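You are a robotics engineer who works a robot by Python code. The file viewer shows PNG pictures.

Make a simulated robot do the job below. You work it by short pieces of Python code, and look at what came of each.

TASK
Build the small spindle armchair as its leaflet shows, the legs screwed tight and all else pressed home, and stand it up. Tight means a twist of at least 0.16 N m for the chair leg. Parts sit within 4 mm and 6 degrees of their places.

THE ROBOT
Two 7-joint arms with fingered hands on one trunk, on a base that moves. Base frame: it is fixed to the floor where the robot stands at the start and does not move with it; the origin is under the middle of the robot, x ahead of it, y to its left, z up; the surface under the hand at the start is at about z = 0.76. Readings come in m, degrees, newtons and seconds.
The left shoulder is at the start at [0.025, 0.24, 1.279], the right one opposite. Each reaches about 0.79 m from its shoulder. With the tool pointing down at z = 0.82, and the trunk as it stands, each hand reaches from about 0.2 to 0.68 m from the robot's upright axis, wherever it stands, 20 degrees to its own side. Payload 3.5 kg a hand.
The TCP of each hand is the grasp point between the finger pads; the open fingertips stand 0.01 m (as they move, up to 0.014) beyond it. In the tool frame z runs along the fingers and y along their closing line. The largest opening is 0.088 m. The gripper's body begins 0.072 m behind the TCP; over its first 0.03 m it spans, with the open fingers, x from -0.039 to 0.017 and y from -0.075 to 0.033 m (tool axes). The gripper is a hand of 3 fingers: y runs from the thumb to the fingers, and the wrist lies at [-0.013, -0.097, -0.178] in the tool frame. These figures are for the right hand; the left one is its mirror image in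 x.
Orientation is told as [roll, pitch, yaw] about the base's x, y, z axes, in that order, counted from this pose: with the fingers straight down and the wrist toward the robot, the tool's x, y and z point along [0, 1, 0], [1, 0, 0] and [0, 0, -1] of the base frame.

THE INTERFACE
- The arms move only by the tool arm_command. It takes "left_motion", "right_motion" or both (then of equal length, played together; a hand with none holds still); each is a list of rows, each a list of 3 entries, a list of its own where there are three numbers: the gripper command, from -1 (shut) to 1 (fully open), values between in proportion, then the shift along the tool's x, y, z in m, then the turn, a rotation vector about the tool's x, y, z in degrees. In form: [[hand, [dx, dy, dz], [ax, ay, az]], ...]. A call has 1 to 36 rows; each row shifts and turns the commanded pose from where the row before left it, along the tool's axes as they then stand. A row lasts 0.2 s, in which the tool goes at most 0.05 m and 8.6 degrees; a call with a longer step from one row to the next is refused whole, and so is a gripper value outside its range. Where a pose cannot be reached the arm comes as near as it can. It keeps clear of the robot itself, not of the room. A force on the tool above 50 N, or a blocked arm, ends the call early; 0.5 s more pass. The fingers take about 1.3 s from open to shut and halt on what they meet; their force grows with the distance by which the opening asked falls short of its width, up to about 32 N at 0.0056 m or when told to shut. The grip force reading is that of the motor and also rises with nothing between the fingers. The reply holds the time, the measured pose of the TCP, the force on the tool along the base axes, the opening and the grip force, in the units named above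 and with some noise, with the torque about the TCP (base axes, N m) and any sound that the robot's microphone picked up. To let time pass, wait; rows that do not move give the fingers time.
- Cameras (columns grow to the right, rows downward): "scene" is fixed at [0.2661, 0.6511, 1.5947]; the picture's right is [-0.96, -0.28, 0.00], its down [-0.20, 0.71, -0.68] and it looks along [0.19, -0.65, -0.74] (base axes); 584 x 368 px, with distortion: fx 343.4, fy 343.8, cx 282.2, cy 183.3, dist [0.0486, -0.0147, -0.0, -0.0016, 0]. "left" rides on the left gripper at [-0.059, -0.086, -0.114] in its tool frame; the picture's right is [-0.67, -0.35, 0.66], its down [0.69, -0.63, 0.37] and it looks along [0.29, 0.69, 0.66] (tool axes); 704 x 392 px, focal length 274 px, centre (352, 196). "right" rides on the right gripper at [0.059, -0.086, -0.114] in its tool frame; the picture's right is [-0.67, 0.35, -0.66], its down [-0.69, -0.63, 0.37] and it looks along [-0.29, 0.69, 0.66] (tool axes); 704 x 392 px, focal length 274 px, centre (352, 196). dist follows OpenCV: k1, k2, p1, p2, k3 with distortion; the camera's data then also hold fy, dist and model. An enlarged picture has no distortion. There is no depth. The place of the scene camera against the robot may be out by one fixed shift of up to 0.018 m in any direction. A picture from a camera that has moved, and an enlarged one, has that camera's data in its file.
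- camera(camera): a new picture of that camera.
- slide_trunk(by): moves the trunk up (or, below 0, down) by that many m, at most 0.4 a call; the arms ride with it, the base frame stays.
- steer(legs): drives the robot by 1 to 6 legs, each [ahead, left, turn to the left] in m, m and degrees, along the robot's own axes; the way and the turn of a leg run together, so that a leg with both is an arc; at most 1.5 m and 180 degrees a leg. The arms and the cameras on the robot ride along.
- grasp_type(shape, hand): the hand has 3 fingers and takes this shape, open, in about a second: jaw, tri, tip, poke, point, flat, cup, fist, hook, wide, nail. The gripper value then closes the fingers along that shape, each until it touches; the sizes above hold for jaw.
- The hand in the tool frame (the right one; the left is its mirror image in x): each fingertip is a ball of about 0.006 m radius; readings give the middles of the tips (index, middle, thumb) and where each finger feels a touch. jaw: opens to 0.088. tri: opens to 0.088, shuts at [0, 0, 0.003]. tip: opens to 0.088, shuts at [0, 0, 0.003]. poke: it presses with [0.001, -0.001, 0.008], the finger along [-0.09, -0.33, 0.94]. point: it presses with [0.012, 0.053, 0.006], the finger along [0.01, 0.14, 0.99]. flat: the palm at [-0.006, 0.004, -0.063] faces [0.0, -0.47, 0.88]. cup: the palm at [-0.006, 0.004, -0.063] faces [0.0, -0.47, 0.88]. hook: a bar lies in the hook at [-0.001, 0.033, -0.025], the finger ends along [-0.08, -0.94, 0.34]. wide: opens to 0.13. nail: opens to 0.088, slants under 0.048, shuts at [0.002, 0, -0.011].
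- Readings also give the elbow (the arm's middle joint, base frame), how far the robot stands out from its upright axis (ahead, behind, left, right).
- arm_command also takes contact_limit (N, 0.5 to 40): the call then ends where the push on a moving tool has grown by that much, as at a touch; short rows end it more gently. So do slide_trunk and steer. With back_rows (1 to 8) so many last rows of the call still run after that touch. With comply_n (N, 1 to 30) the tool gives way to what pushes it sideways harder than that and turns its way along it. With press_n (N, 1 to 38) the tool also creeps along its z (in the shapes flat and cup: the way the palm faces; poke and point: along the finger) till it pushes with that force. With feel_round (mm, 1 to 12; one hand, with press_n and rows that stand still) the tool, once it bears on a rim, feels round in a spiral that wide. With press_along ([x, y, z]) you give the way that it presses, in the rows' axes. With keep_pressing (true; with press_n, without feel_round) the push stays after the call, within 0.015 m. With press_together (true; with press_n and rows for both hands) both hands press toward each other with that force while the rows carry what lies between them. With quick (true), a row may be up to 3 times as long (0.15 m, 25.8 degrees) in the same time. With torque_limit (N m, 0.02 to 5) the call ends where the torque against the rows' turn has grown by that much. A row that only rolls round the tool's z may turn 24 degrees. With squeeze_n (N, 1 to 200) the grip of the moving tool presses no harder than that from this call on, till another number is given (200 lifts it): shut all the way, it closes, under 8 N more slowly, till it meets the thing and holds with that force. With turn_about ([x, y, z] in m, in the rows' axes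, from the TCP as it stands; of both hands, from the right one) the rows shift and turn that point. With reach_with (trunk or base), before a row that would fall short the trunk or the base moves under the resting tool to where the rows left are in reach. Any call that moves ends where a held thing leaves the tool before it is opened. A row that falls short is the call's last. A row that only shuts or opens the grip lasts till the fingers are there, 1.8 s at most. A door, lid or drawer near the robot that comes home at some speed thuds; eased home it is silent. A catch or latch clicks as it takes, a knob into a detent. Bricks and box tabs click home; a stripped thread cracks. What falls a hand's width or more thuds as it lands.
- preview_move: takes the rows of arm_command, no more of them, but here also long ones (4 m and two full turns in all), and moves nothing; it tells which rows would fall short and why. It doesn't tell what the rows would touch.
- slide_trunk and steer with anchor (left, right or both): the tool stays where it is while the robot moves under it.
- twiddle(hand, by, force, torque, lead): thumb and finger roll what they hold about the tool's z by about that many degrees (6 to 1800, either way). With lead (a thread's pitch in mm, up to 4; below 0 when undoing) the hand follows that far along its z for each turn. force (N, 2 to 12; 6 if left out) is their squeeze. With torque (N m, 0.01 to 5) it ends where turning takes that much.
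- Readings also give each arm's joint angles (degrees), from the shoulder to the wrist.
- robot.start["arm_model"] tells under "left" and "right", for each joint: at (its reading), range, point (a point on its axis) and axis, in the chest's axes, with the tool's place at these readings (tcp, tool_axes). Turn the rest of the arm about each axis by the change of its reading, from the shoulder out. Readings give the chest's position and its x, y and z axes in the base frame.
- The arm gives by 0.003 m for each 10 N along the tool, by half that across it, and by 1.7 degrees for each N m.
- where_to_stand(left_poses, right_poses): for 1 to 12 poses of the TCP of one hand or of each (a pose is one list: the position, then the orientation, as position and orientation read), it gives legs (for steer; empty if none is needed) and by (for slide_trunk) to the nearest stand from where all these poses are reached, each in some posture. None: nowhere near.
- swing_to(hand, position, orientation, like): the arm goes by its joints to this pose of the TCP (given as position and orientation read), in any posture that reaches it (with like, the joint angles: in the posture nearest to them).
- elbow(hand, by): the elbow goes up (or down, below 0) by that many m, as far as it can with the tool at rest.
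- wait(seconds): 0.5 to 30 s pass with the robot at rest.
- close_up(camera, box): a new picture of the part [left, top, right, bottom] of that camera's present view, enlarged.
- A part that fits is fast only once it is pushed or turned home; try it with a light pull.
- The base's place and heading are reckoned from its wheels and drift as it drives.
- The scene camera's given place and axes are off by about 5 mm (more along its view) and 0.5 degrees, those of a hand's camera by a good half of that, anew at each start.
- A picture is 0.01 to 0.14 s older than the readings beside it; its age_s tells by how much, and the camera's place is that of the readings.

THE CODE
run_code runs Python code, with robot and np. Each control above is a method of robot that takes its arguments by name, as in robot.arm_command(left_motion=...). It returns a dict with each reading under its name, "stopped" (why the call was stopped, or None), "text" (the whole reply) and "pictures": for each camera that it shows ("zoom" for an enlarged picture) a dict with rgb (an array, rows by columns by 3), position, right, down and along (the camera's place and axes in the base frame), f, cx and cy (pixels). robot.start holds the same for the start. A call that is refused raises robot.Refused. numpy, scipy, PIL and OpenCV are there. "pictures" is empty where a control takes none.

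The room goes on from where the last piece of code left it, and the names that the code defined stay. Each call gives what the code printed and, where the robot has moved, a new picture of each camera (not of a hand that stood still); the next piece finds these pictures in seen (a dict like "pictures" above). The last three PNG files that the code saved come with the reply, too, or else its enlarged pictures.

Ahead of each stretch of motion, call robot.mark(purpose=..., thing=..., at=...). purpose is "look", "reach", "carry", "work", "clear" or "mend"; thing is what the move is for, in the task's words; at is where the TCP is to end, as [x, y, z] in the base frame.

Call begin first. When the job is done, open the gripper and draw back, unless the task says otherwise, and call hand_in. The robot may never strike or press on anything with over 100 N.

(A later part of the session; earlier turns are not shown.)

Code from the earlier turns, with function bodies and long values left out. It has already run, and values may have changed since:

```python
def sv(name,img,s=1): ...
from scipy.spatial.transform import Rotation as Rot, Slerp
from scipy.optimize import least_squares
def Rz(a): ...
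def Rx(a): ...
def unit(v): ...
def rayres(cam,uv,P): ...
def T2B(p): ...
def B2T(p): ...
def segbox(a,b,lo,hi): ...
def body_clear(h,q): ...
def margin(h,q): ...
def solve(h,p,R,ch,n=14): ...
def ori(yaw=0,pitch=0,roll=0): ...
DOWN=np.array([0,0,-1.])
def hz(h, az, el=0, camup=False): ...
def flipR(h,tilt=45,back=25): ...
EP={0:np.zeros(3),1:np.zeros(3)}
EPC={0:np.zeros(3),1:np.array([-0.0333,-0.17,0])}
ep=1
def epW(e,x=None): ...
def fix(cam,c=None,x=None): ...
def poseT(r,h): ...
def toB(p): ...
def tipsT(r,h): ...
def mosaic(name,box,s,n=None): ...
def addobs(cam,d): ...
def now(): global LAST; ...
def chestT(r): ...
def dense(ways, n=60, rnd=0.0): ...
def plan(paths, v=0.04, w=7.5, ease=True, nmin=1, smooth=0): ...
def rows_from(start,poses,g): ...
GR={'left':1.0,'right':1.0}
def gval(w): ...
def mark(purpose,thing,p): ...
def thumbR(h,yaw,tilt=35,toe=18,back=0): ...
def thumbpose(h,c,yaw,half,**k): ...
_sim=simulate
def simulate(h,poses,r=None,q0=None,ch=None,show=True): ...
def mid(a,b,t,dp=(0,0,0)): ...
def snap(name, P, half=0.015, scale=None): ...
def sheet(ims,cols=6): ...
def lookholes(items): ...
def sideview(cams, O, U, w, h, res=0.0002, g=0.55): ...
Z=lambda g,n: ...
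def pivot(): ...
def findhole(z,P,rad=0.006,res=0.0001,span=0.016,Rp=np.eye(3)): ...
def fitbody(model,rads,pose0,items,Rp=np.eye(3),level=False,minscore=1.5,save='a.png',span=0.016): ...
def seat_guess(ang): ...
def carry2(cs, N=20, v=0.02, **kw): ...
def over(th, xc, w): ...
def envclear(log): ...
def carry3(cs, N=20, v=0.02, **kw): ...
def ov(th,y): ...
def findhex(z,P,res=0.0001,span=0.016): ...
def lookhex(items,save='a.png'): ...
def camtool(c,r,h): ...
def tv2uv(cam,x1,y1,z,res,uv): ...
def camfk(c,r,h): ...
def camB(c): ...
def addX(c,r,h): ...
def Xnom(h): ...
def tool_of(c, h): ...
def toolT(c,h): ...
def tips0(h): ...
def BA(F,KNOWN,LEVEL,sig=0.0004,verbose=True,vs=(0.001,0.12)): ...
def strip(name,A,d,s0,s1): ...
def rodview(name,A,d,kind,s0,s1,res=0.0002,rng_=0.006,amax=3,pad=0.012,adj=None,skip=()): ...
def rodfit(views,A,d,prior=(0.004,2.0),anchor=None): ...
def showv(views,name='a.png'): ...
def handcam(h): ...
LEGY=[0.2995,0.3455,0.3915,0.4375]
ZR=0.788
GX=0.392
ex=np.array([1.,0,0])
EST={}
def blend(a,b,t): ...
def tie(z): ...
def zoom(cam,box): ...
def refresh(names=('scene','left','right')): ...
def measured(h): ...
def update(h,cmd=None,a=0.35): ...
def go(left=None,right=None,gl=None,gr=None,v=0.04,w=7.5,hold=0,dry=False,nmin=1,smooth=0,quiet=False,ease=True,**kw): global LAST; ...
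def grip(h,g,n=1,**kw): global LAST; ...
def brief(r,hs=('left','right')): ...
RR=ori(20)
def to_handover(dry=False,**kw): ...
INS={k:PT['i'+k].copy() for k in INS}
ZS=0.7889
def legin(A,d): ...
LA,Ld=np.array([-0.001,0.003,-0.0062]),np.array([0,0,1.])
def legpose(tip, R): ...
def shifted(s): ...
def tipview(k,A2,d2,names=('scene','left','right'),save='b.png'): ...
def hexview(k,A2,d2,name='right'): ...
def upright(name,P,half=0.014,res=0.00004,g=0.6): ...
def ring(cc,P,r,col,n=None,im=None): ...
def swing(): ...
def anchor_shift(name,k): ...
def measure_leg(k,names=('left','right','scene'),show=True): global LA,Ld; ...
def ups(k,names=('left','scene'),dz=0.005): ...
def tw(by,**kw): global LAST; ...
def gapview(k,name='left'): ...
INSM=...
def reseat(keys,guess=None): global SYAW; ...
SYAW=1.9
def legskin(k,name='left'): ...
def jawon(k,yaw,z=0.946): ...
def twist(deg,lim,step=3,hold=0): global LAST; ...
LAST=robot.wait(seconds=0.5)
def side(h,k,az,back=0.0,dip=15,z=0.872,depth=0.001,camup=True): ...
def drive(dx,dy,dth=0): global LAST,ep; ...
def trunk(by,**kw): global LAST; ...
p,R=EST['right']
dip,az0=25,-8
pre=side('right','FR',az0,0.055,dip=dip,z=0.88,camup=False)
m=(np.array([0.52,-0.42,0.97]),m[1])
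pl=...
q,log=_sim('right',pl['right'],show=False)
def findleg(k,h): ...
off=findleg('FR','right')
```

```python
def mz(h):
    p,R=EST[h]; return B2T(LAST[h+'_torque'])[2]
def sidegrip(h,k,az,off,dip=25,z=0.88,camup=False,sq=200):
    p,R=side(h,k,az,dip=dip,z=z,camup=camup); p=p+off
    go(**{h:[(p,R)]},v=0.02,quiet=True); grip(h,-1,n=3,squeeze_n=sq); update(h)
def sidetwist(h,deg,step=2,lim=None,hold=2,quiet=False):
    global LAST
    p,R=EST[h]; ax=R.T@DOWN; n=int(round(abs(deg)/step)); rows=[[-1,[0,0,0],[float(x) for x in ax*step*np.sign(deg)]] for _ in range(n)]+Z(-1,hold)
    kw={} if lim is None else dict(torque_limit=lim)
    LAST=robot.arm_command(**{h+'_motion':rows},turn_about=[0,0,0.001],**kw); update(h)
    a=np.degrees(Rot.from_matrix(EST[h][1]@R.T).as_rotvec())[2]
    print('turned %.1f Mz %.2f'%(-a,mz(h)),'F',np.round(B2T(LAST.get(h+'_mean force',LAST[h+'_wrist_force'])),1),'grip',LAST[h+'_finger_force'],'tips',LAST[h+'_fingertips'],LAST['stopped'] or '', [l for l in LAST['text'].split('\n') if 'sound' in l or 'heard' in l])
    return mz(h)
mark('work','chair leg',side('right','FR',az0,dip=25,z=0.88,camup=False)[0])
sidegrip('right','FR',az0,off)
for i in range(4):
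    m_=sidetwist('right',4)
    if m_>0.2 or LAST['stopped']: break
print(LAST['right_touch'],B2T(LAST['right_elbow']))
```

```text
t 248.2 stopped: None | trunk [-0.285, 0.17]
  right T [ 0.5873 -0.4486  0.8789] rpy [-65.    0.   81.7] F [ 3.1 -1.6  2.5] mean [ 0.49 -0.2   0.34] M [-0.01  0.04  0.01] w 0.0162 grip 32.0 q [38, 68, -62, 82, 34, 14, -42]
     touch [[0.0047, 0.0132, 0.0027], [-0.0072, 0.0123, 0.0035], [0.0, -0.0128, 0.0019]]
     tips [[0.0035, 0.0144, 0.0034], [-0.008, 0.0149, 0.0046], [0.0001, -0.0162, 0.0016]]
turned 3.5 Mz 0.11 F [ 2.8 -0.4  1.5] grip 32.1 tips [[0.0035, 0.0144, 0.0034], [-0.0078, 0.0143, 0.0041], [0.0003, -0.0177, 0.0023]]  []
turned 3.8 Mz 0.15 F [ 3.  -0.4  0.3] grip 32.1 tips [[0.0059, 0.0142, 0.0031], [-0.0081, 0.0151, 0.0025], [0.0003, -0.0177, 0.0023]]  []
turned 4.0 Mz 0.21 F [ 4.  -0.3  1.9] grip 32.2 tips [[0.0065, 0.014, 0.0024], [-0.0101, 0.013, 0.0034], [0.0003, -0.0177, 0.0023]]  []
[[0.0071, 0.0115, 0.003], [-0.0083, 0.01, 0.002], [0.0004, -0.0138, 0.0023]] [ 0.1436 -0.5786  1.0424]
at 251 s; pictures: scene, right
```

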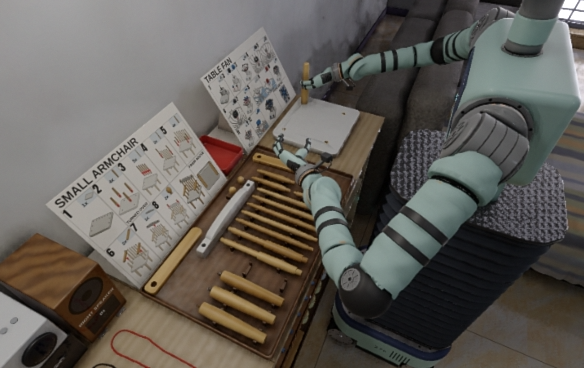

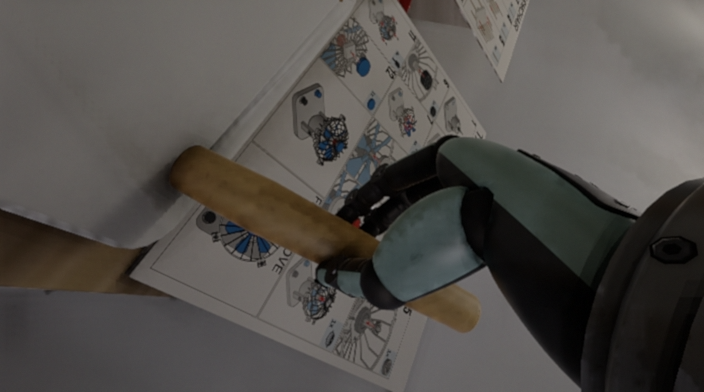

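```python
def meanM(h,n=2):
    global LAST
    ms=[mz(h)]
    for i in range(n): LAST=robot.wait(seconds=0.5); ms.append(mz(h))
    print('Mz',np.round(ms,2),'F',np.round(B2T(LAST[h+'_mean force']),1)); return np.mean(ms)
m_=sidetwist('right',4); m_=meanM('right')
if m_<0.23: sidetwist('right',3); meanM('right')
reseat(['FL','NR'])
```

```text
turned 3.9 Mz 0.25 F [ 3.9 -0.4  1.9] grip 31.8 tips [[0.0065, 0.014, 0.0024], [-0.0112, 0.0134, 0.003], [0.0005, -0.0171, 0.0025]]  []
Mz [0.25 0.22 0.25] F [4.2 0.  2.1]
seat [ 0.5041 -0.3552 -0.5421] from ['FL', 'NR'] res mm 0.2 moved {'FR': [-0.5, -0.4], 'NL': [0.0, 0.0]}
at 253 s; pictures: scene, right, 656_zoom.png, 657_zoom.png
```

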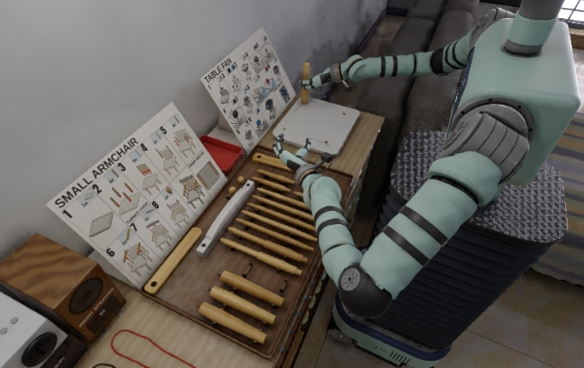

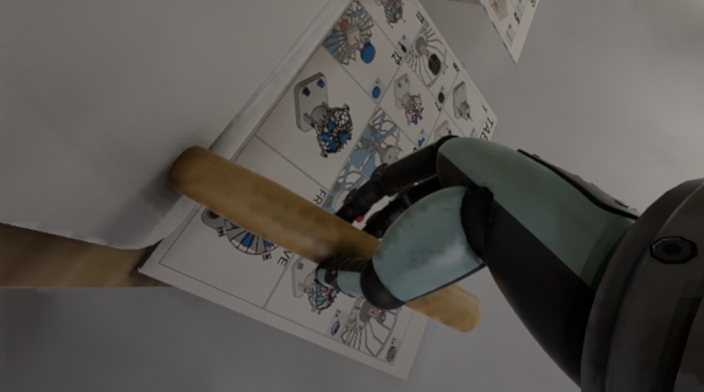

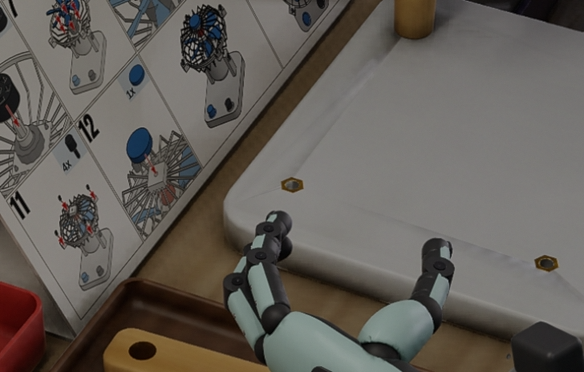

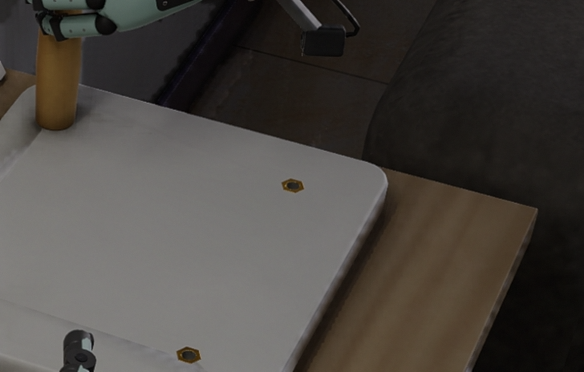

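```python
def blank(): sv('a.png',np.zeros((4,4,3)))
p,R=EST['right']; mark('clear','chair leg',p-0.06*R[:,2])
grip('right',gval(0.06)); update('right'); p,R=EST['right']
HO=np.array([0.46,-0.125,0.92]); RHO=hz('left',-75,0,True)
def pickR(y): return Rx(12 if y>0.42 else 0)@ori(-90)
def hoverleg(y,h=0.04): R=pickR(y); return (np.array([GX,y,ZR])-R[:,2]*h,R)
pl_=EST['left']; hv=hoverleg(LEGY[1]); wait_R=(np.array([0.47,-0.24,1.05]),RR)
W=dict(right=[(p-0.05*R[:,2],R),(np.array([0.50,-0.36,1.0]),blend((p,R),wait_R,0.5)[1]),wait_R,wait_R],
       left=[(pl_[0]+[-0.005,0.04,0],pl_[1]),(np.array([0.41,0.19,0.95]),blend(pl_,hv,0.55)[1]),(hv[0]+[0,-0.015,0.035],hv[1]),hv])
pl=go(**W,dry=True,smooth=1,quiet=True)
```

```text
t 256.4 stopped: None | trunk [-0.284, 0.17]
  right T [ 0.5873 -0.4499  0.8816] rpy [-65.1  -0.2  65.9] F [ 0.9 -0.1 -1. ] mean [ 0.3  -0.25 -0.02] M [-0.02  0.02 -0.03] w 0.0587 grip 0.1 q [19, 49, -24, 90, 35, -18, -48]
     tips [[0.0049, 0.0355, 0.0027], [-0.0096, 0.0363, 0.0029], [-0.0004, -0.0368, 0.0017]]
left err 0.0001 margin 27 body 0.157 low elbow [0.1216 0.3742 1.0436] q end [ 54.  78. -88.  69. -52.  72.  42.]
    room clearance of forearm (0.122, array([0.2989, 0.1863, 0.9669]), 'table')
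right err 0.0000 margin 20 body 0.131 low elbow [ 0.133  -0.5177  0.9785] q end [  43.   22.  -12.  120.   87. -142.   77.]
    room clearance of forearm (0.085, array([ 0.1026, -0.5386,  0.9848]), 'sofa')
21 rows; ['every row is in reach']
at 256 s; pictures: scene, right
```

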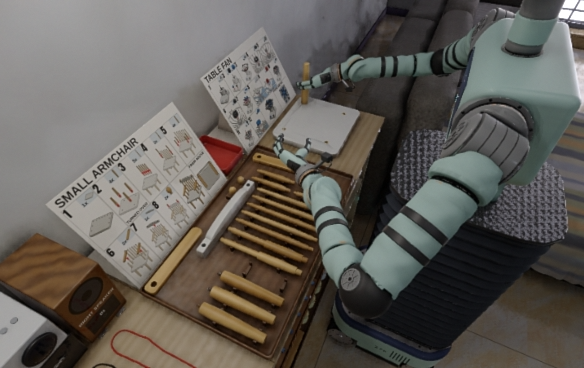

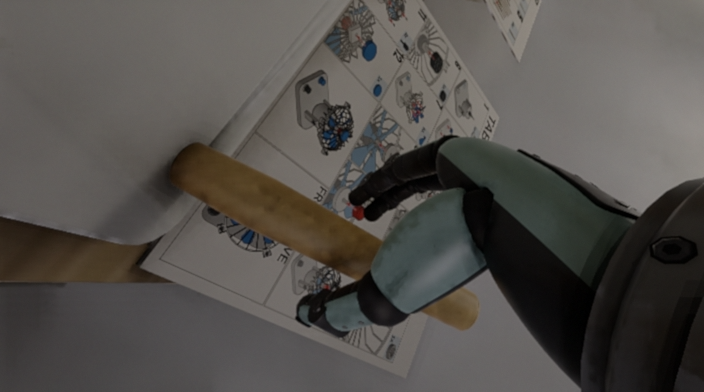

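```python
def pickleg(y):
    global LAST
    refresh(('left',)); A=np.array([0.306,y,ZR]); v=rodview('left',A,ex,'leg',0.003,0.10); showv([v]); dy=v['a']/v['n'][1]; print('leg dy mm',round(dy*1000,1),'dr',round(v['dr']*1000,2),'score',round(v['score'],1))
    assert abs(dy)<0.005 and v['score']>4
    R=pickR(y); t=np.array([GX,y+dy-0.0006,ZR])-R[:,2]*0.0015
    go(left=[(t-R[:,2]*0.024,R),(t,R)],v=0.014)
    assert not LAST['stopped']
    grip('left',-1,squeeze_n=25); update('left')
    assert all(LAST['left_touch'])
mark('reach','chair leg',[GX,LEGY[1],ZR])
r=go(**W,gl=gval(0.036),smooth=1)
assert not LAST['stopped']
LAST=robot.grasp_type(shape='tip',hand='right'); GR['right']=1.0
pickleg(LEGY[1])
pl=to_handover(dry=True,quiet=True)
```

```text
t 261.6 stopped: None | trunk [-0.284, 0.17]
  left T [0.3931 0.3438 0.8286] rpy [ -0.1   0.2 -90. ] F [ 0.7 -0.3  0.5] M [-0.03  0.05  0.  ] w 0.0353 grip 0.1 q [54, 79, -88, 70, -52, 71, 43]
  right T [ 0.4671 -0.2401  1.0468] rpy [ 0.1  0.1 20.3] F [-0.3  0.4  0.1] M [0.02 0.02 0.01] w 0.0587 grip 0.0 q [43, 25, -13, 121, 87, -140, 77]
   off target left [ 1.9 -1.5  1.4] mm [ 0.2  0.  -0. ] elbow [0.1769 0.4028 1.1872]
   off target right [-2.1  0.4 -2.5] mm [0.  0.1 0.3] elbow [ 0.2552 -0.4355  1.0144]
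leg dy mm 3.6 dr 0.12 score 7.1
t 263.7 stopped: None | trunk [-0.284, 0.17]
  left T [0.3922 0.3482 0.7899] rpy [ -0.1   0.2 -90. ] F [-0.8 -0.4 -0.4] M [0.   0.05 0.04] w 0.0353 grip 0.1 q [50, 73, -87, 63, -51, 71, 39]
   off target left [ 0.3 -1.   0.5] mm [ 0.2  0.1 -0. ] elbow [0.1868 0.3923 1.1558]
t 265.0 stopped: None | trunk [-0.284, 0.17]
  left T [0.3923 0.3483 0.7895] rpy [ -0.1   0.2 -90. ] F [-0.6 -1.9  0.1] mean [ 0.11 -0.57  0.08] M [-0.    0.02 -0.02] w 0.0199 grip 24.8 q [50, 73, -87, 63, -51, 71, 39]
     touch [[-0.0049, 0.0118, 0.0029], [0.0091, 0.0128, 0.002], [0.0005, -0.0142, 0.0022]]
     tips [[-0.0055, 0.0147, 0.0027], [0.0094, 0.0158, 0.0032], [0.0005, -0.0167, 0.0018]]
left err 0.0000 margin 37 body 0.040 low elbow [0.0873 0.1895 0.9146] q end [ 10.  14. -34.  98.  27.  -5.  80.]
    room clearance of forearm (0.062, array([0.3204, 0.0217, 0.9072]), 'table')
right err 0.0001 margin 22 body 0.106 low elbow [ 0.2578 -0.4307  1.0144] q end [  52.   13.  -27.  114.   79. -142.   89.]
    room clearance of forearm (0.18, array([ 0.2578, -0.4307,  1.0144]), 'sofa')
20 rows; ['every row is in reach']
at 265 s; pictures: scene, right, left, a.png
```

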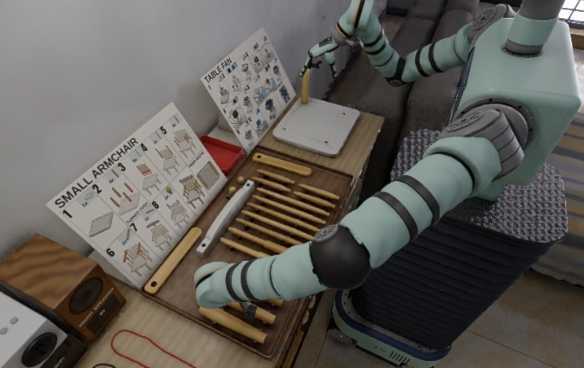

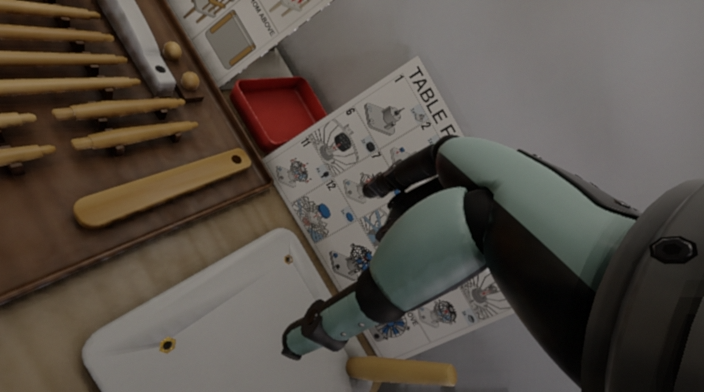

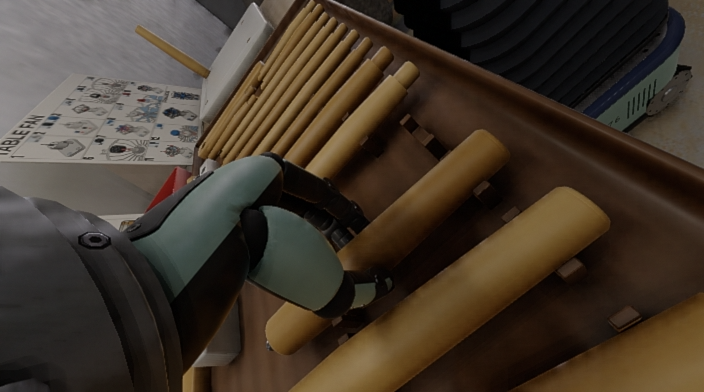

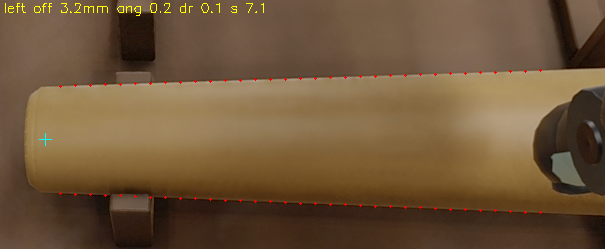

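```python
def handover():
    global LAST,LA,Ld
    mark('carry','chair leg',HO); to_handover(); assert not LAST['stopped']
    refresh(); p,R=EST['left']; d=R[:,0]; A=p+R@np.array([-0.0865,0,0.002])
    vs=[rodview('left',A,d,'leg',0.003,0.075),rodview('right',A,d,'leg',0.005,0.17,skip=[(0.07,0.105)]),rodview('scene',A,d,'leg',0.005,0.17,skip=[(0.07,0.105)])]; showv(vs,'c.png')
    vs[1]['sig']=0.0004
    A,d=rodfit(vs,A,d); print('foot',A,'tilt',np.round(np.degrees(d[:2]),1),[round(v['score'],1) for v in vs])
    LA,Ld=np.array([-0.0005,0.001,-0.0075]),unit([0,-0.04,1.])
    Rg=Rot.from_rotvec(np.cross(RR@Ld,d)).as_matrix()@RR; tg=A-Rg@LA
    mark('reach','chair leg',tg)
    go(right=[(tg-d*0.02,Rg),(tg,Rg)],gr=gval(0.04),v=0.015,quiet=True); assert not LAST['stopped']
    grip('right',-1,n=2,squeeze_n=20); assert LAST['right_touch'][0] and LAST['right_touch'][2]
    LA[2]=-0.0092
def release_and_carry(k,lback,via=None):
    global LAST
    p,R=EST['left']; mark('clear','chair leg',p-0.06*R[:,2])
    LAST=robot.arm_command(left_motion=Z(gval(0.06),1)); GR['left']=gval(0.06)
    pr,Rr=EST['right']; mark('carry','chair leg',legpose(INS[k],RR)[0])
    t1=legpose(INS[k]+[0,0,0.03] if via is None else via,RR); t2=legpose(INS[k]+[0,0,0.007],RR)
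    go(left=[(p-0.04*R[:,2],R),lback,lback],right=[(pr+0.1*(t1[0]-pr)*[1,1,0],Rr),t1,t2],v=0.035,hold=1); assert not LAST['stopped']
handover()
```

```text
t 269.5 stopped: None | trunk [-0.284, 0.17]
  left T [ 0.46   -0.1244  0.9215] rpy [-90.3   0.2  14.9] F [-0.7 -0.7 -0.7] M [0.02 0.01 0.  ] w 0.0179 grip 25.3 q [10, 14, -33, 99, 29, -6, 78]
     touch [[-0.0058, 0.0119, 0.0033], [0.0088, 0.0129, 0.0039], [-0.0001, -0.0138, 0.0027]]
  right T [ 0.4614 -0.126   1.0482] rpy [ 0.1  0.  20.3] F [ 0.2 -0.2 -0.8] M [ 0.02  0.02 -0.01] w 0.0484 grip 0.0 q [52, 13, -27, 114, 79, -142, 90]
   off target left [-0.6  0.4  2.4] mm [-0.3  0.1 -0.1] elbow [0.0809 0.1846 0.9134]
   off target right [ 1.1  0.  -1.3] mm [0.  0.1 0.3] elbow [ 0.2858 -0.3602  1.0267]
foot [ 0.4567 -0.1242  1.0073] tilt [ 1.5 -2.3] [np.float64(7.9), np.float64(4.2), np.float64(5.3)]
t 273.2 stopped: None | trunk [-0.284, 0.17]
  right T [ 0.4556 -0.1259  0.9975] rpy [-2.6 -3.  19.7] F [-0.1 -0.1  1.3] mean [0.3  0.02 0.15] M [-0.01 -0.02  0.03] w 0.0165 grip 12.0 q [45, 15, -34, 116, 63, -129, 81]
     touch [[-0.0012, 0.0118, 0.0027], None, [-0.0013, -0.0088, 0.0017]]
     tips [[0.0004, 0.0148, 0.0031], [-0.0072, -0.0032, -0.0461], [0.0, -0.0131, 0.0025]]
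at 273 s; pictures: scene, right, left, c.png
```

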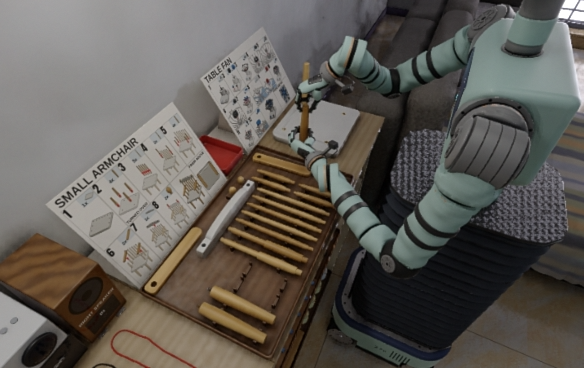

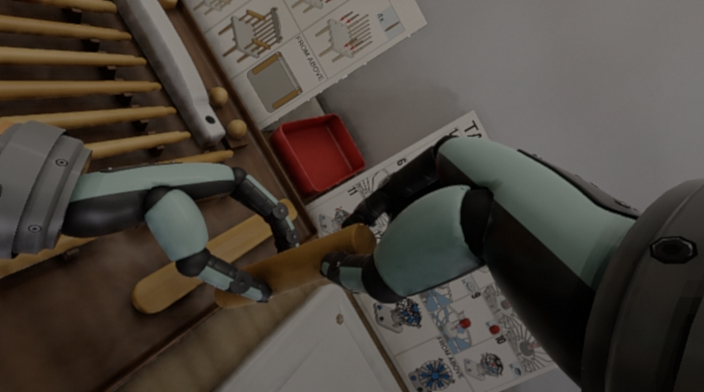

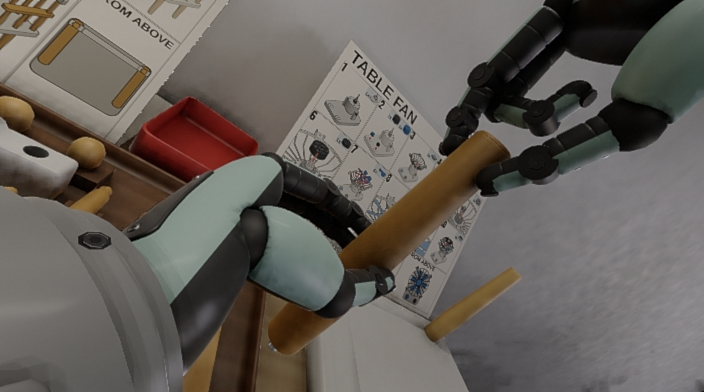

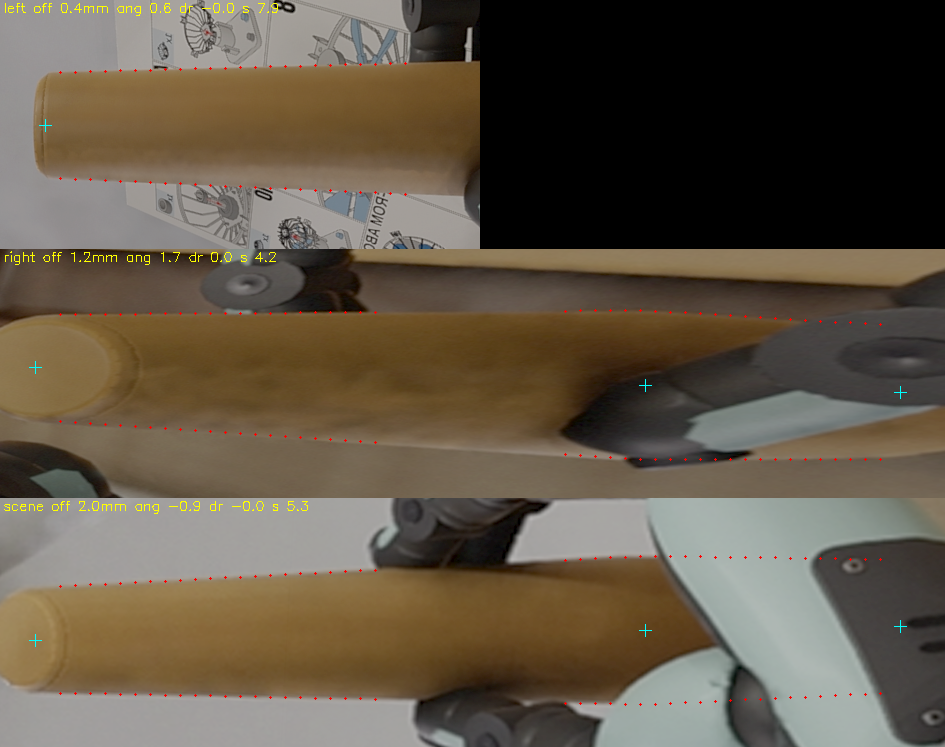

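```python
p,R=EST['left']; lback=(p-0.065*R[:,2]+[0,0,0.01],R)
go(right=[legpose(INS['NR']+[0,0,0.03],RR),legpose(INS['NR']+[0,0,-0.012],RR)],dry=True,quiet=True)
release_and_carry('NR',lback)
A2,d2=measure_leg('NR',names=('right','scene')); ups('NR',('scene',))
```

```text
right err 0.0000 margin 14 body 0.119 low elbow [ 0.0802 -0.5421  0.9822] q end [   7.   40.   13.  122.   83. -103.   28.]
    room clearance of forearm (0.081, array([ 0.0802, -0.5421,  0.9822]), 'sofa')
11 rows; ['every row is in reach']
t 279.2 stopped: None | trunk [-0.284, 0.17]
  left T [ 0.4416 -0.0603  0.9318] rpy [-90.2   0.2  14.9] F [-0.2  0.2  0.1] M [-0.03 -0.01  0.  ] w 0.0601 grip 0.2 q [6, 26, -32, 107, 33, -4, 81]
  right T [ 0.4175 -0.4502  0.9704] rpy [ 0.1 -2.2 19.8] F [-0.  -0.5  0. ] M [-0.01  0.02  0.02] w 0.0156 grip 20.4 q [9, 41, 15, 123, 87, -107, 32]
     touch [[-0.0001, 0.0115, 0.0037], None, [-0.0024, -0.0077, 0.0015]]
   off target left [-1.7  1.4  1.3] mm [ 0.  0. -0.] elbow [0.0679 0.2498 0.9318]
   off target right [-0.2 -0.6 -0.7] mm [ 0.1  0.1 -0.2] elbow [ 0.0844 -0.548   0.9893]
 right:NL [ 0.7 -0.3  0.1] scene:NR [-0.2 -0.1  0.1]
   leg tilt [-2.1  0.7] tip - hole mm [-5.1 -1.7  6.8] in hand [-0.0045  0.0015 -0.0091] [ 0.0214 -0.0699  0.9973] res [-0.0, 0.1]
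at 279 s; pictures: scene, right, left, a.png, b.png
```

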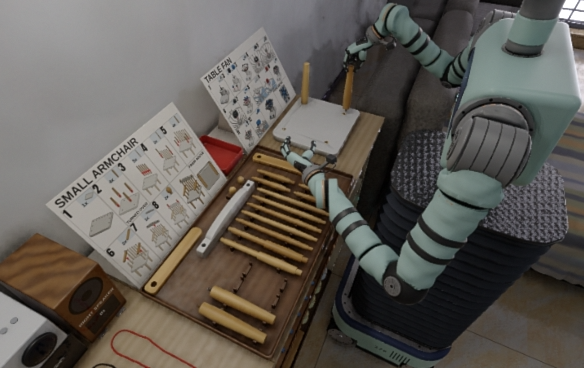

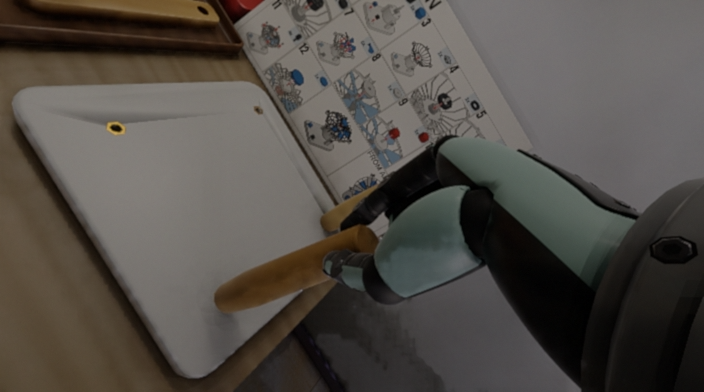

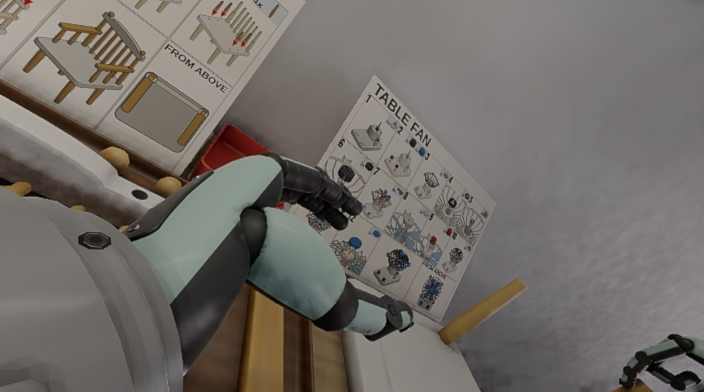

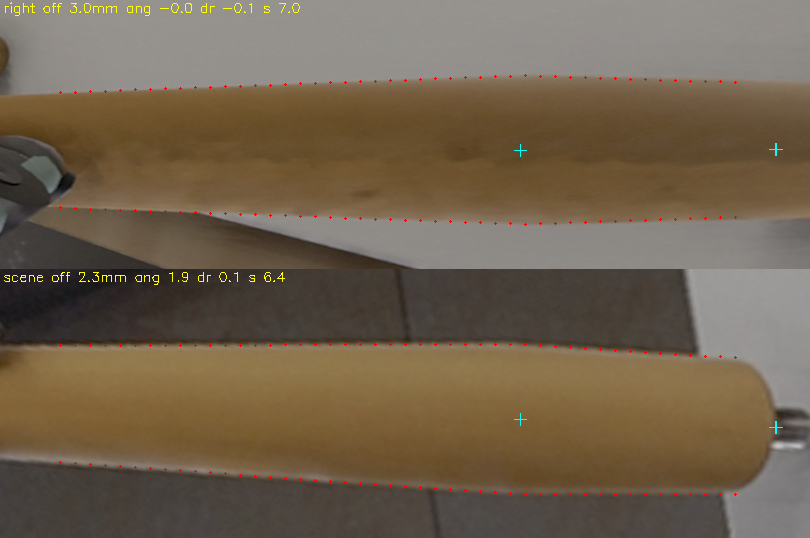

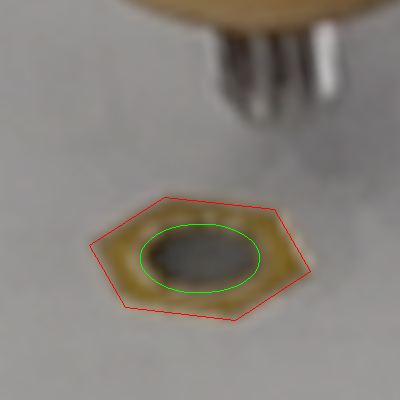

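```python
def seat_leg(k,names=('right','scene')):
    global LAST
    go(right=[legpose(INS[k]+[0,0,0.002],EST['right'][1])],v=0.005,w=1.5,hold=1,quiet=True)
    A2,d2=measure_leg(k,names); e=(A2+0.1855*d2-INS[k])*[1,1,0]
    if np.linalg.norm(e)>0.0025:
        go(right=[legpose(INS[k]+[0,0,0.002],EST['right'][1])],v=0.004,w=1,hold=1,quiet=True)
        A2,d2=measure_leg(k,names); e=(A2+0.1855*d2-INS[k])*[1,1,0]
    assert np.linalg.norm(e)<0.0026
    p,R=EST['right']; z0=p[2]; mark('work','chair leg',p+[0,0,-0.012])
    go(right=[(p-e-0.0004*R[:,0]+[0,0,-0.001],R)],v=0.003,hold=1,quiet=True); p,R=EST['right']
    go(right=[(p+[0,0,-0.002],R)],v=0.003,hold=5,press_n=4,press_along=[float(x) for x in R.T@DOWN])
    print('sank mm',round((z0-EST['right'][0][2])*1000,1))
    A2,d2=measure_leg(k,names); sv('b.png',gapview(k,'scene')); return A2,d2
A2,d2=seat_leg('NR')
```

```text
right:NL [ 0.3 -0.1  0.1] scene:NR [-0.1 -0.2  0.2]
   leg tilt [-0.3  1.2] tip - hole mm [-1.5  4.4  2.4] in hand [-0.0042  0.0015 -0.0091] [ 0.0407 -0.0662  0.997 ] res [-0.1, 0.0]
 right:NL [ 1.  -0.1  0.3] scene:NR [-0.2 -0.1  0.1]
   leg tilt [0.1 0.3] tip - hole mm [1.3 1.3 2.2] in hand [-0.0043  0.0019 -0.0091] [ 0.0468 -0.0641  0.9968] res [-0.0, 0.0]
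t 283.1 stopped: None | trunk [-0.284, 0.17]
  right T [ 0.4154 -0.4497  0.9557] rpy [-2.5 -3.9 20. ] F [ 1.5 -0.5 -0.6] mean [0.13 0.19 0.07] M [0.01 0.01 0.04] w 0.0156 grip 19.9 q [6, 37, 14, 125, 80, -104, 27]
     touch [[-0.0004, 0.0112, 0.0034], None, [-0.0003, -0.0077, 0.0018]]
   off target right [ 0.2 -2.3 -8.4] mm [-0.  -0.  -0.1] elbow [ 0.0762 -0.5364  0.9718]
sank mm 11.4
 right:NL [0.1 1.3 0.8] scene:NL [ 0.1 -0.2  0.2]
   leg tilt [0.  0.5] tip - hole mm [ 0.2 -1.  -9.2] in hand [-0.0035  0.0026 -0.0091] [ 0.0516 -0.0649  0.9966] res [-0.0, 0.0]
at 283 s; pictures: scene, right, a.png, b.png
```

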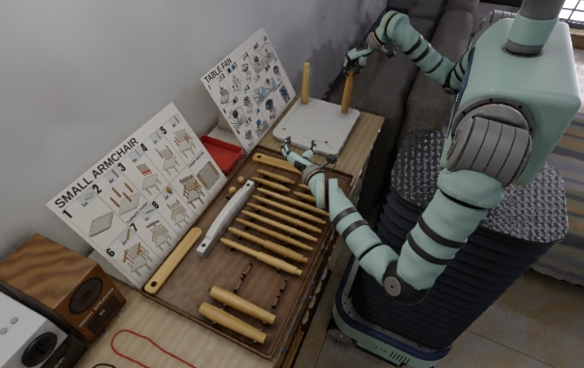

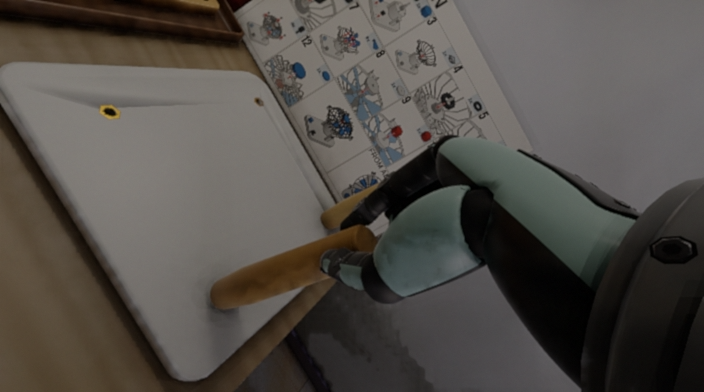

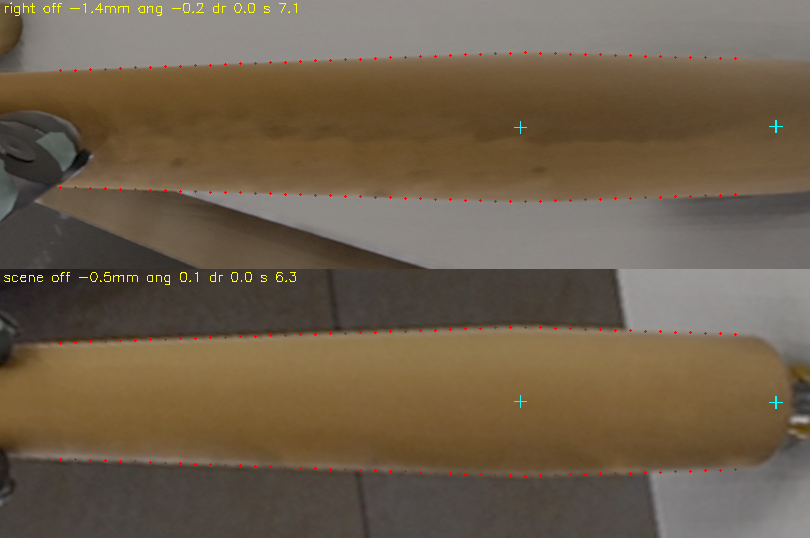

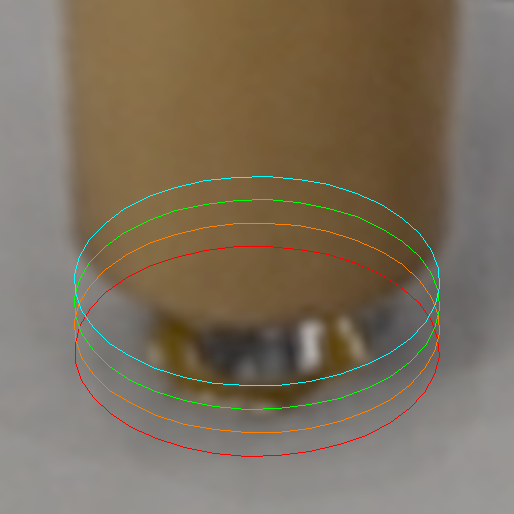

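```python
def pressdown(h,N,n,**kw):
    global LAST
    p,R=EST[h]; LAST=robot.arm_command(**{h+'_motion':Z(GR[h],n)},press_n=N,press_along=[float(x) for x in R.T@DOWN],**kw); brief(LAST,[h]); update(h); print('   went mm',np.round((EST[h][0]-p)*1000,1))
pressdown('right',4,6)
refresh(); sv('b.png',gapview('NR','scene'))
```

```text
t 284.5 stopped: None | trunk [-0.284, 0.17]
  right T [ 0.4148 -0.447   0.9503] rpy [-2.5 -4.  20. ] F [-1.6  1.7  3.4] mean [0.02 0.59 0.99] M [-0.01  0.03  0.01] w 0.0157 grip 20.3 q [6, 37, 14, 124, 79, -103, 26]
     touch [[0.0, 0.0105, 0.0032], None, [0.0002, -0.008, 0.0027]]
   went mm [-0.   2.4 -4.2]
at 285 s; pictures: scene, right, b.png
```

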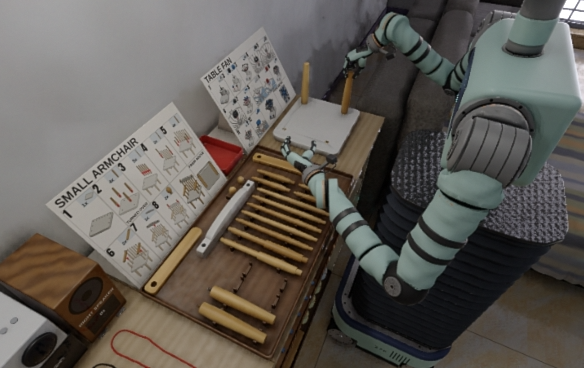

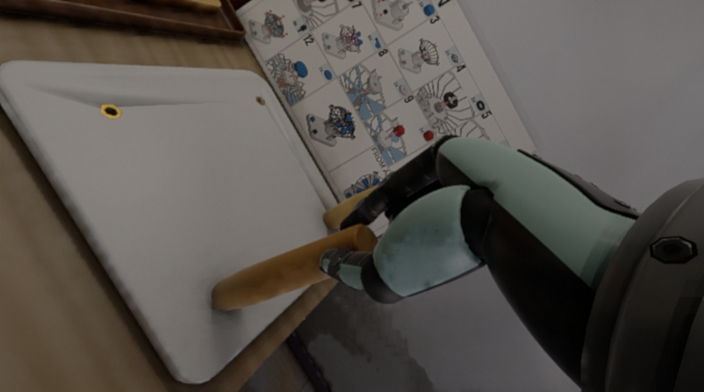

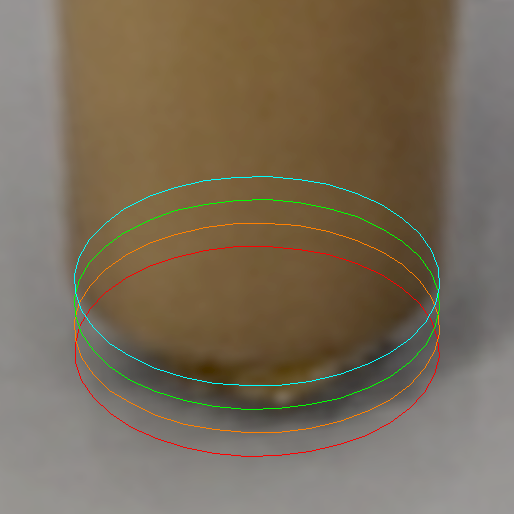

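```python
def rundown(k,cam='scene'):
    g0=gapview(k,cam); tw(240,lead=1.5,force=8,torque=0.06); assert not LAST['stopped']
    p,R=EST['right']; go(right=[(np.r_[INS[k][:2]+[-0.0008,0],0.9545],RR)],v=0.004,w=2,quiet=True)
    tw(1200,lead=1.5,force=8,torque=0.06)
    refresh(); sv('a.png',np.hstack([g0,gapview(k,cam)]))
rundown('NR')
```

```text
t 301.1 stopped: None | trunk [-0.284, 0.17]
  right T [ 0.4152 -0.4474  0.9474] rpy [-2.4 -3.8 20. ] F [-0.7  0.4  0.2] M [-0.   -0.04 -0.01] w 0.0227 grip 0.1 q [6, 36, 14, 124, 79, -102, 26]
  + fingers rolled 242.0
  + strokes 8
     tips [[0.0075, 0.017, 0.0045], [-0.0074, -0.0019, -0.0427], [-0.0054, -0.0153, 0.0019]]
t 323.8 stopped: the grip shut on nothing | trunk [-0.284, 0.17]
  right T [ 0.4141 -0.445   0.9548] rpy [ 0.2  0.  -2.6] F [-1.3  0.9 -0.3] mean [-0.34  1.03  0.16] M [ 0.02  0.   -0.02] w 0.0002 grip 9.3 q [9, 40, 7, 127, 71, -112, 60]
  + fingers rolled 147.0
  + strokes 3
     tips [[0.0032, -0.003, 0.0017], [-0.0069, -0.0021, -0.0485], [-0.0046, -0.0032, 0.0025]]
at 325 s; pictures: scene, right, a.png
```

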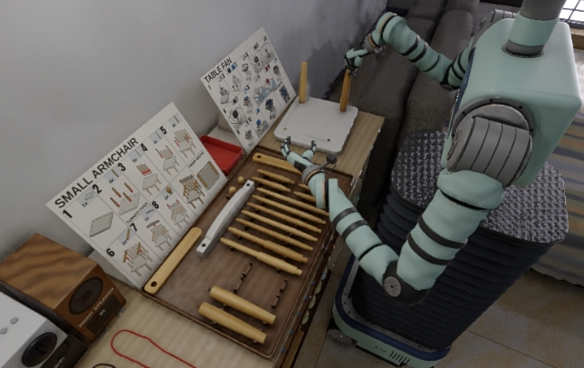

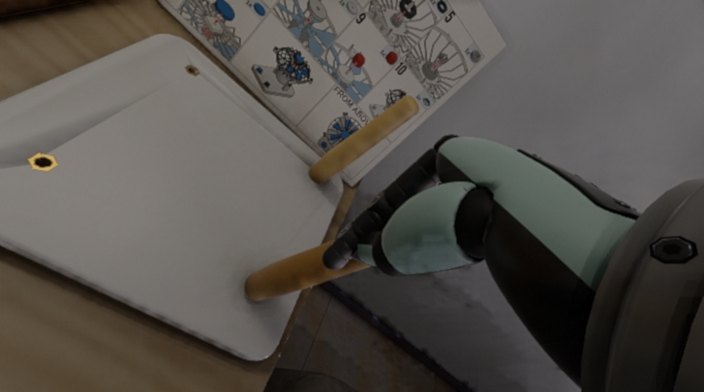

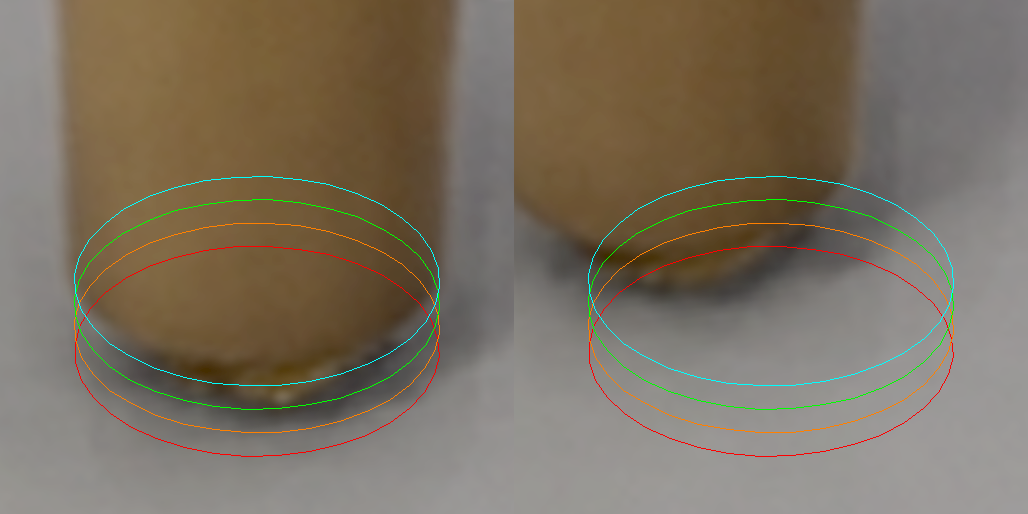

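```python
DONE=['FR','NR']
reseat(['FL','NL']); refresh()
A=INS['NR']+[0,0,0.179]
vs=[rodview('right',A,DOWN,'leg',0.06,0.168,amax=4,rng_=0.008),rodview('scene',A,DOWN,'leg',0.03,0.168,amax=4,rng_=0.008)]; showv(vs)
A2,d2=rodfit(vs,A,DOWN); print(A2,np.degrees(d2[:2]),'bottom',A2+0.179*d2,INS['NR']); print('in hand',EST['right'][1].T@(A2-EST['right'][0]))
sv('b.png',gapview('NR','scene'))
```

```text
seat [ 0.5002 -0.3569 -0.5421] from ['FL'] res mm 0.0 moved {'FR': [-3.9, -1.7], 'NL': [-3.9, -1.7]}
[ 0.4287 -0.4641  0.9678] [-0.5643  2.5139] bottom [ 0.4269 -0.4563  0.789 ] [ 0.4143 -0.4508  0.7889]
in hand [-0.0184  0.0143 -0.013 ]
at 330 s; pictures: a.png, b.png
```

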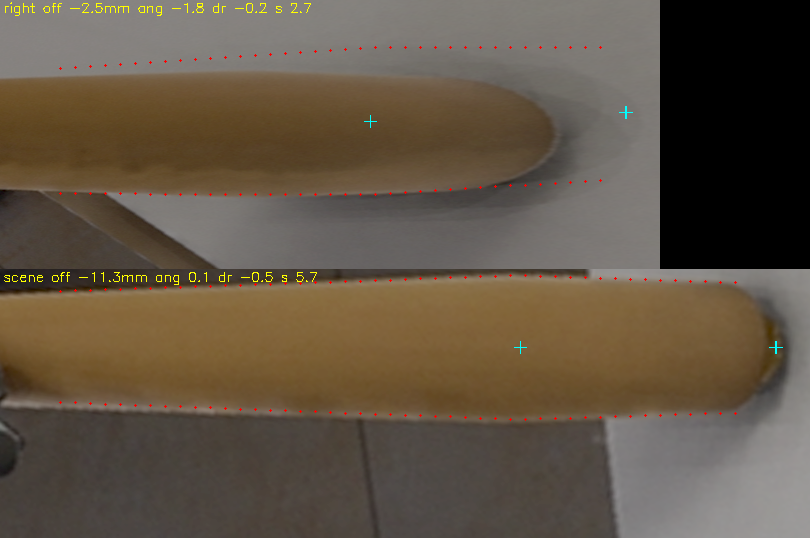

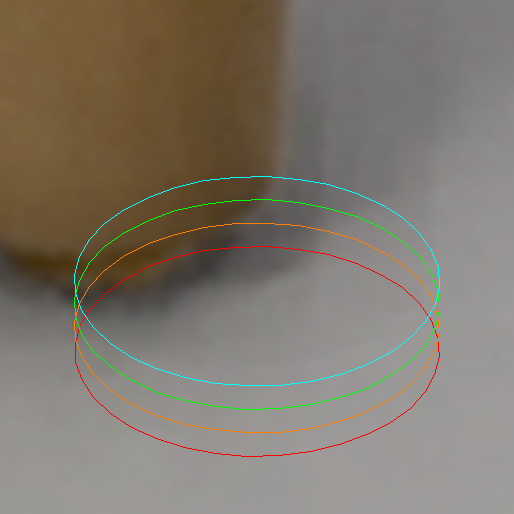

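```python
def reseat(keys,cam='scene'):
    global SYAW
    refresh((cam,)); ob={}
    for k in keys:
        P=INS[k]
        for span in (0.03,0.014):
            z=snap(cam,P,half=span); uv,Q,r_,o=findhex(z,P,span=span,res=0.00015); P=Q
        if abs(r_-0.007)<0.0005: ob[k]=Q
    x0=np.r_[np.mean([INS[k][:2] for k in INS],0),SYAW]
    s=least_squares(lambda x:np.r_[np.concatenate([(Rz(x[2])@INSM[k])[:2]+x[:2]-ob[k][:2] for k in ob]),(x[2]-SYAW)*1e-5],x0)
    old={k:INS[k].copy() for k in INS}; SYAW=s.x[2]
    for k in INS: INS[k]=Rz(s.x[2])@INSM[k]+[s.x[0],s.x[1],ZS]
    print('seat',s.x,'from',list(ob),'res mm',np.round(np.abs(s.fun).max()*1000,1),'moved',{k:np.round((INS[k]-old[k])[:2]*1000,1).tolist() for k in ('FR','NL')})
reseat(['FL','NL']); refresh(); print(INS)
A=INS['NR']+[0,0,0.179]
vs=[rodview('right',A,DOWN,'leg',0.06,0.168,amax=4,rng_=0.008),rodview('scene',A,DOWN,'leg',0.03,0.168,amax=4,rng_=0.008)]; showv(vs)
A2,d2=rodfit(vs,A,DOWN); print(A2,np.degrees(d2[:2]),'bottom',A2+0.179*d2,INS['NR']); print('in hand',EST['right'][1].T@(A2-EST['right'][0]))
sv('b.png',gapview('NR','scene'))
```

```text
seat [ 0.5068 -0.3626  3.3799] from ['FL', 'NL'] res mm 0.0 moved {'FR': [13.0, 0.3], 'NL': [0.3, -11.7]}
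{'FL': array([ 0.5861, -0.263 ,  0.7889]), 'FR': array([ 0.5972, -0.4521,  0.7889]), 'NL': array([ 0.4164, -0.2731,  0.7889]), 'NR': array([ 0.4275, -0.4621,  0.7889])}
[ 0.428  -0.4618  0.9679] [ 0.254  -0.3471] bottom [ 0.4288 -0.4629  0.7889] [ 0.4275 -0.4621  0.7889]
in hand [-0.0161  0.0135 -0.013 ]
at 335 s; pictures: a.png, b.png
```

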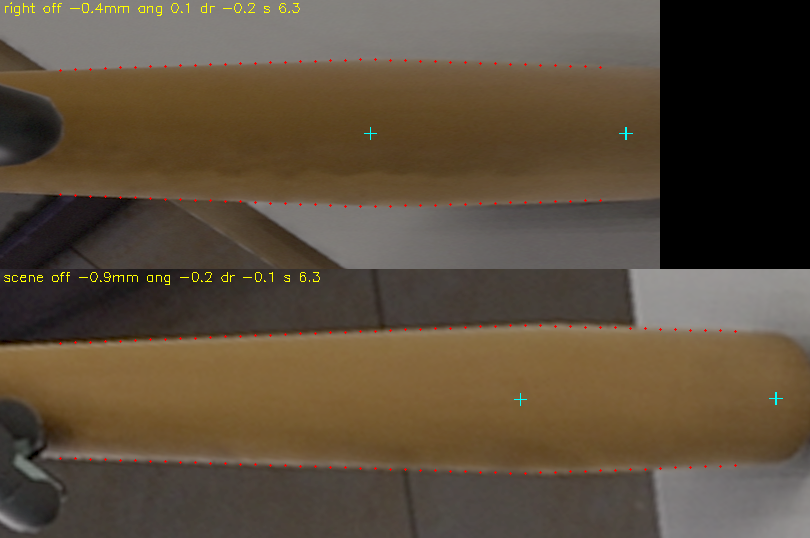

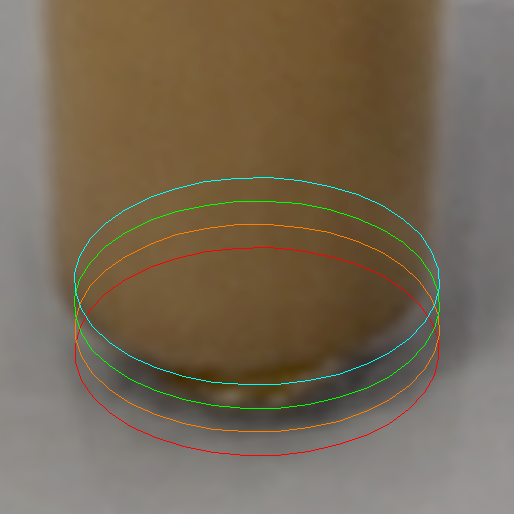

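```python
p,R=EST['right']; RH=ori(-50); hold0=np.array([0.49,-0.29,ZS+0.009])
pl_=EST['left']
W=dict(right=[(p+0.003*R[:,0]+[0,0,0.025],R),(np.array([0.405,-0.445,0.995]),RR),(np.array([0.405,-0.445,0.995]),RR)],
       left=[(pl_[0]+[0.005,-0.03,0],blend(pl_,(hold0,RH),0.2)[1]),(np.array([0.48,-0.25,0.86]),RH),(hold0+[0,0,0.008],RH)])
pl=go(**W,dry=True,smooth=1,quiet=True)
print(np.array([p_ for p_,R_ in pl['left']])[::3])
```

```text
left err 0.0001 margin 19 body 0.060 low elbow [0.0811 0.257  0.9341] q end [ 74.  -4. -85.  44.  69. -40.  37.]
    room clearance of forearm (0.08, array([0.31  , 0.0836, 0.925 ]), 'table')
right err 0.0002 margin 15 body 0.185 low elbow [ 0.0927 -0.5414  0.9838] q end [  11.   46.   14.  126.   93. -112.   40.]
    room clearance of forearm (0.083, array([ 0.0927, -0.5414,  0.9838]), 'sofa')
17 rows; ['every row is in reach']
[[ 0.4437 -0.0689  0.9311]
 [ 0.4496 -0.1021  0.9261]
 [ 0.4581 -0.1434  0.9078]
 [ 0.4666 -0.185   0.8892]
 [ 0.4752 -0.2265  0.8705]
 [ 0.4868 -0.2771  0.8234]]
at 337 s; pictures: scene
```

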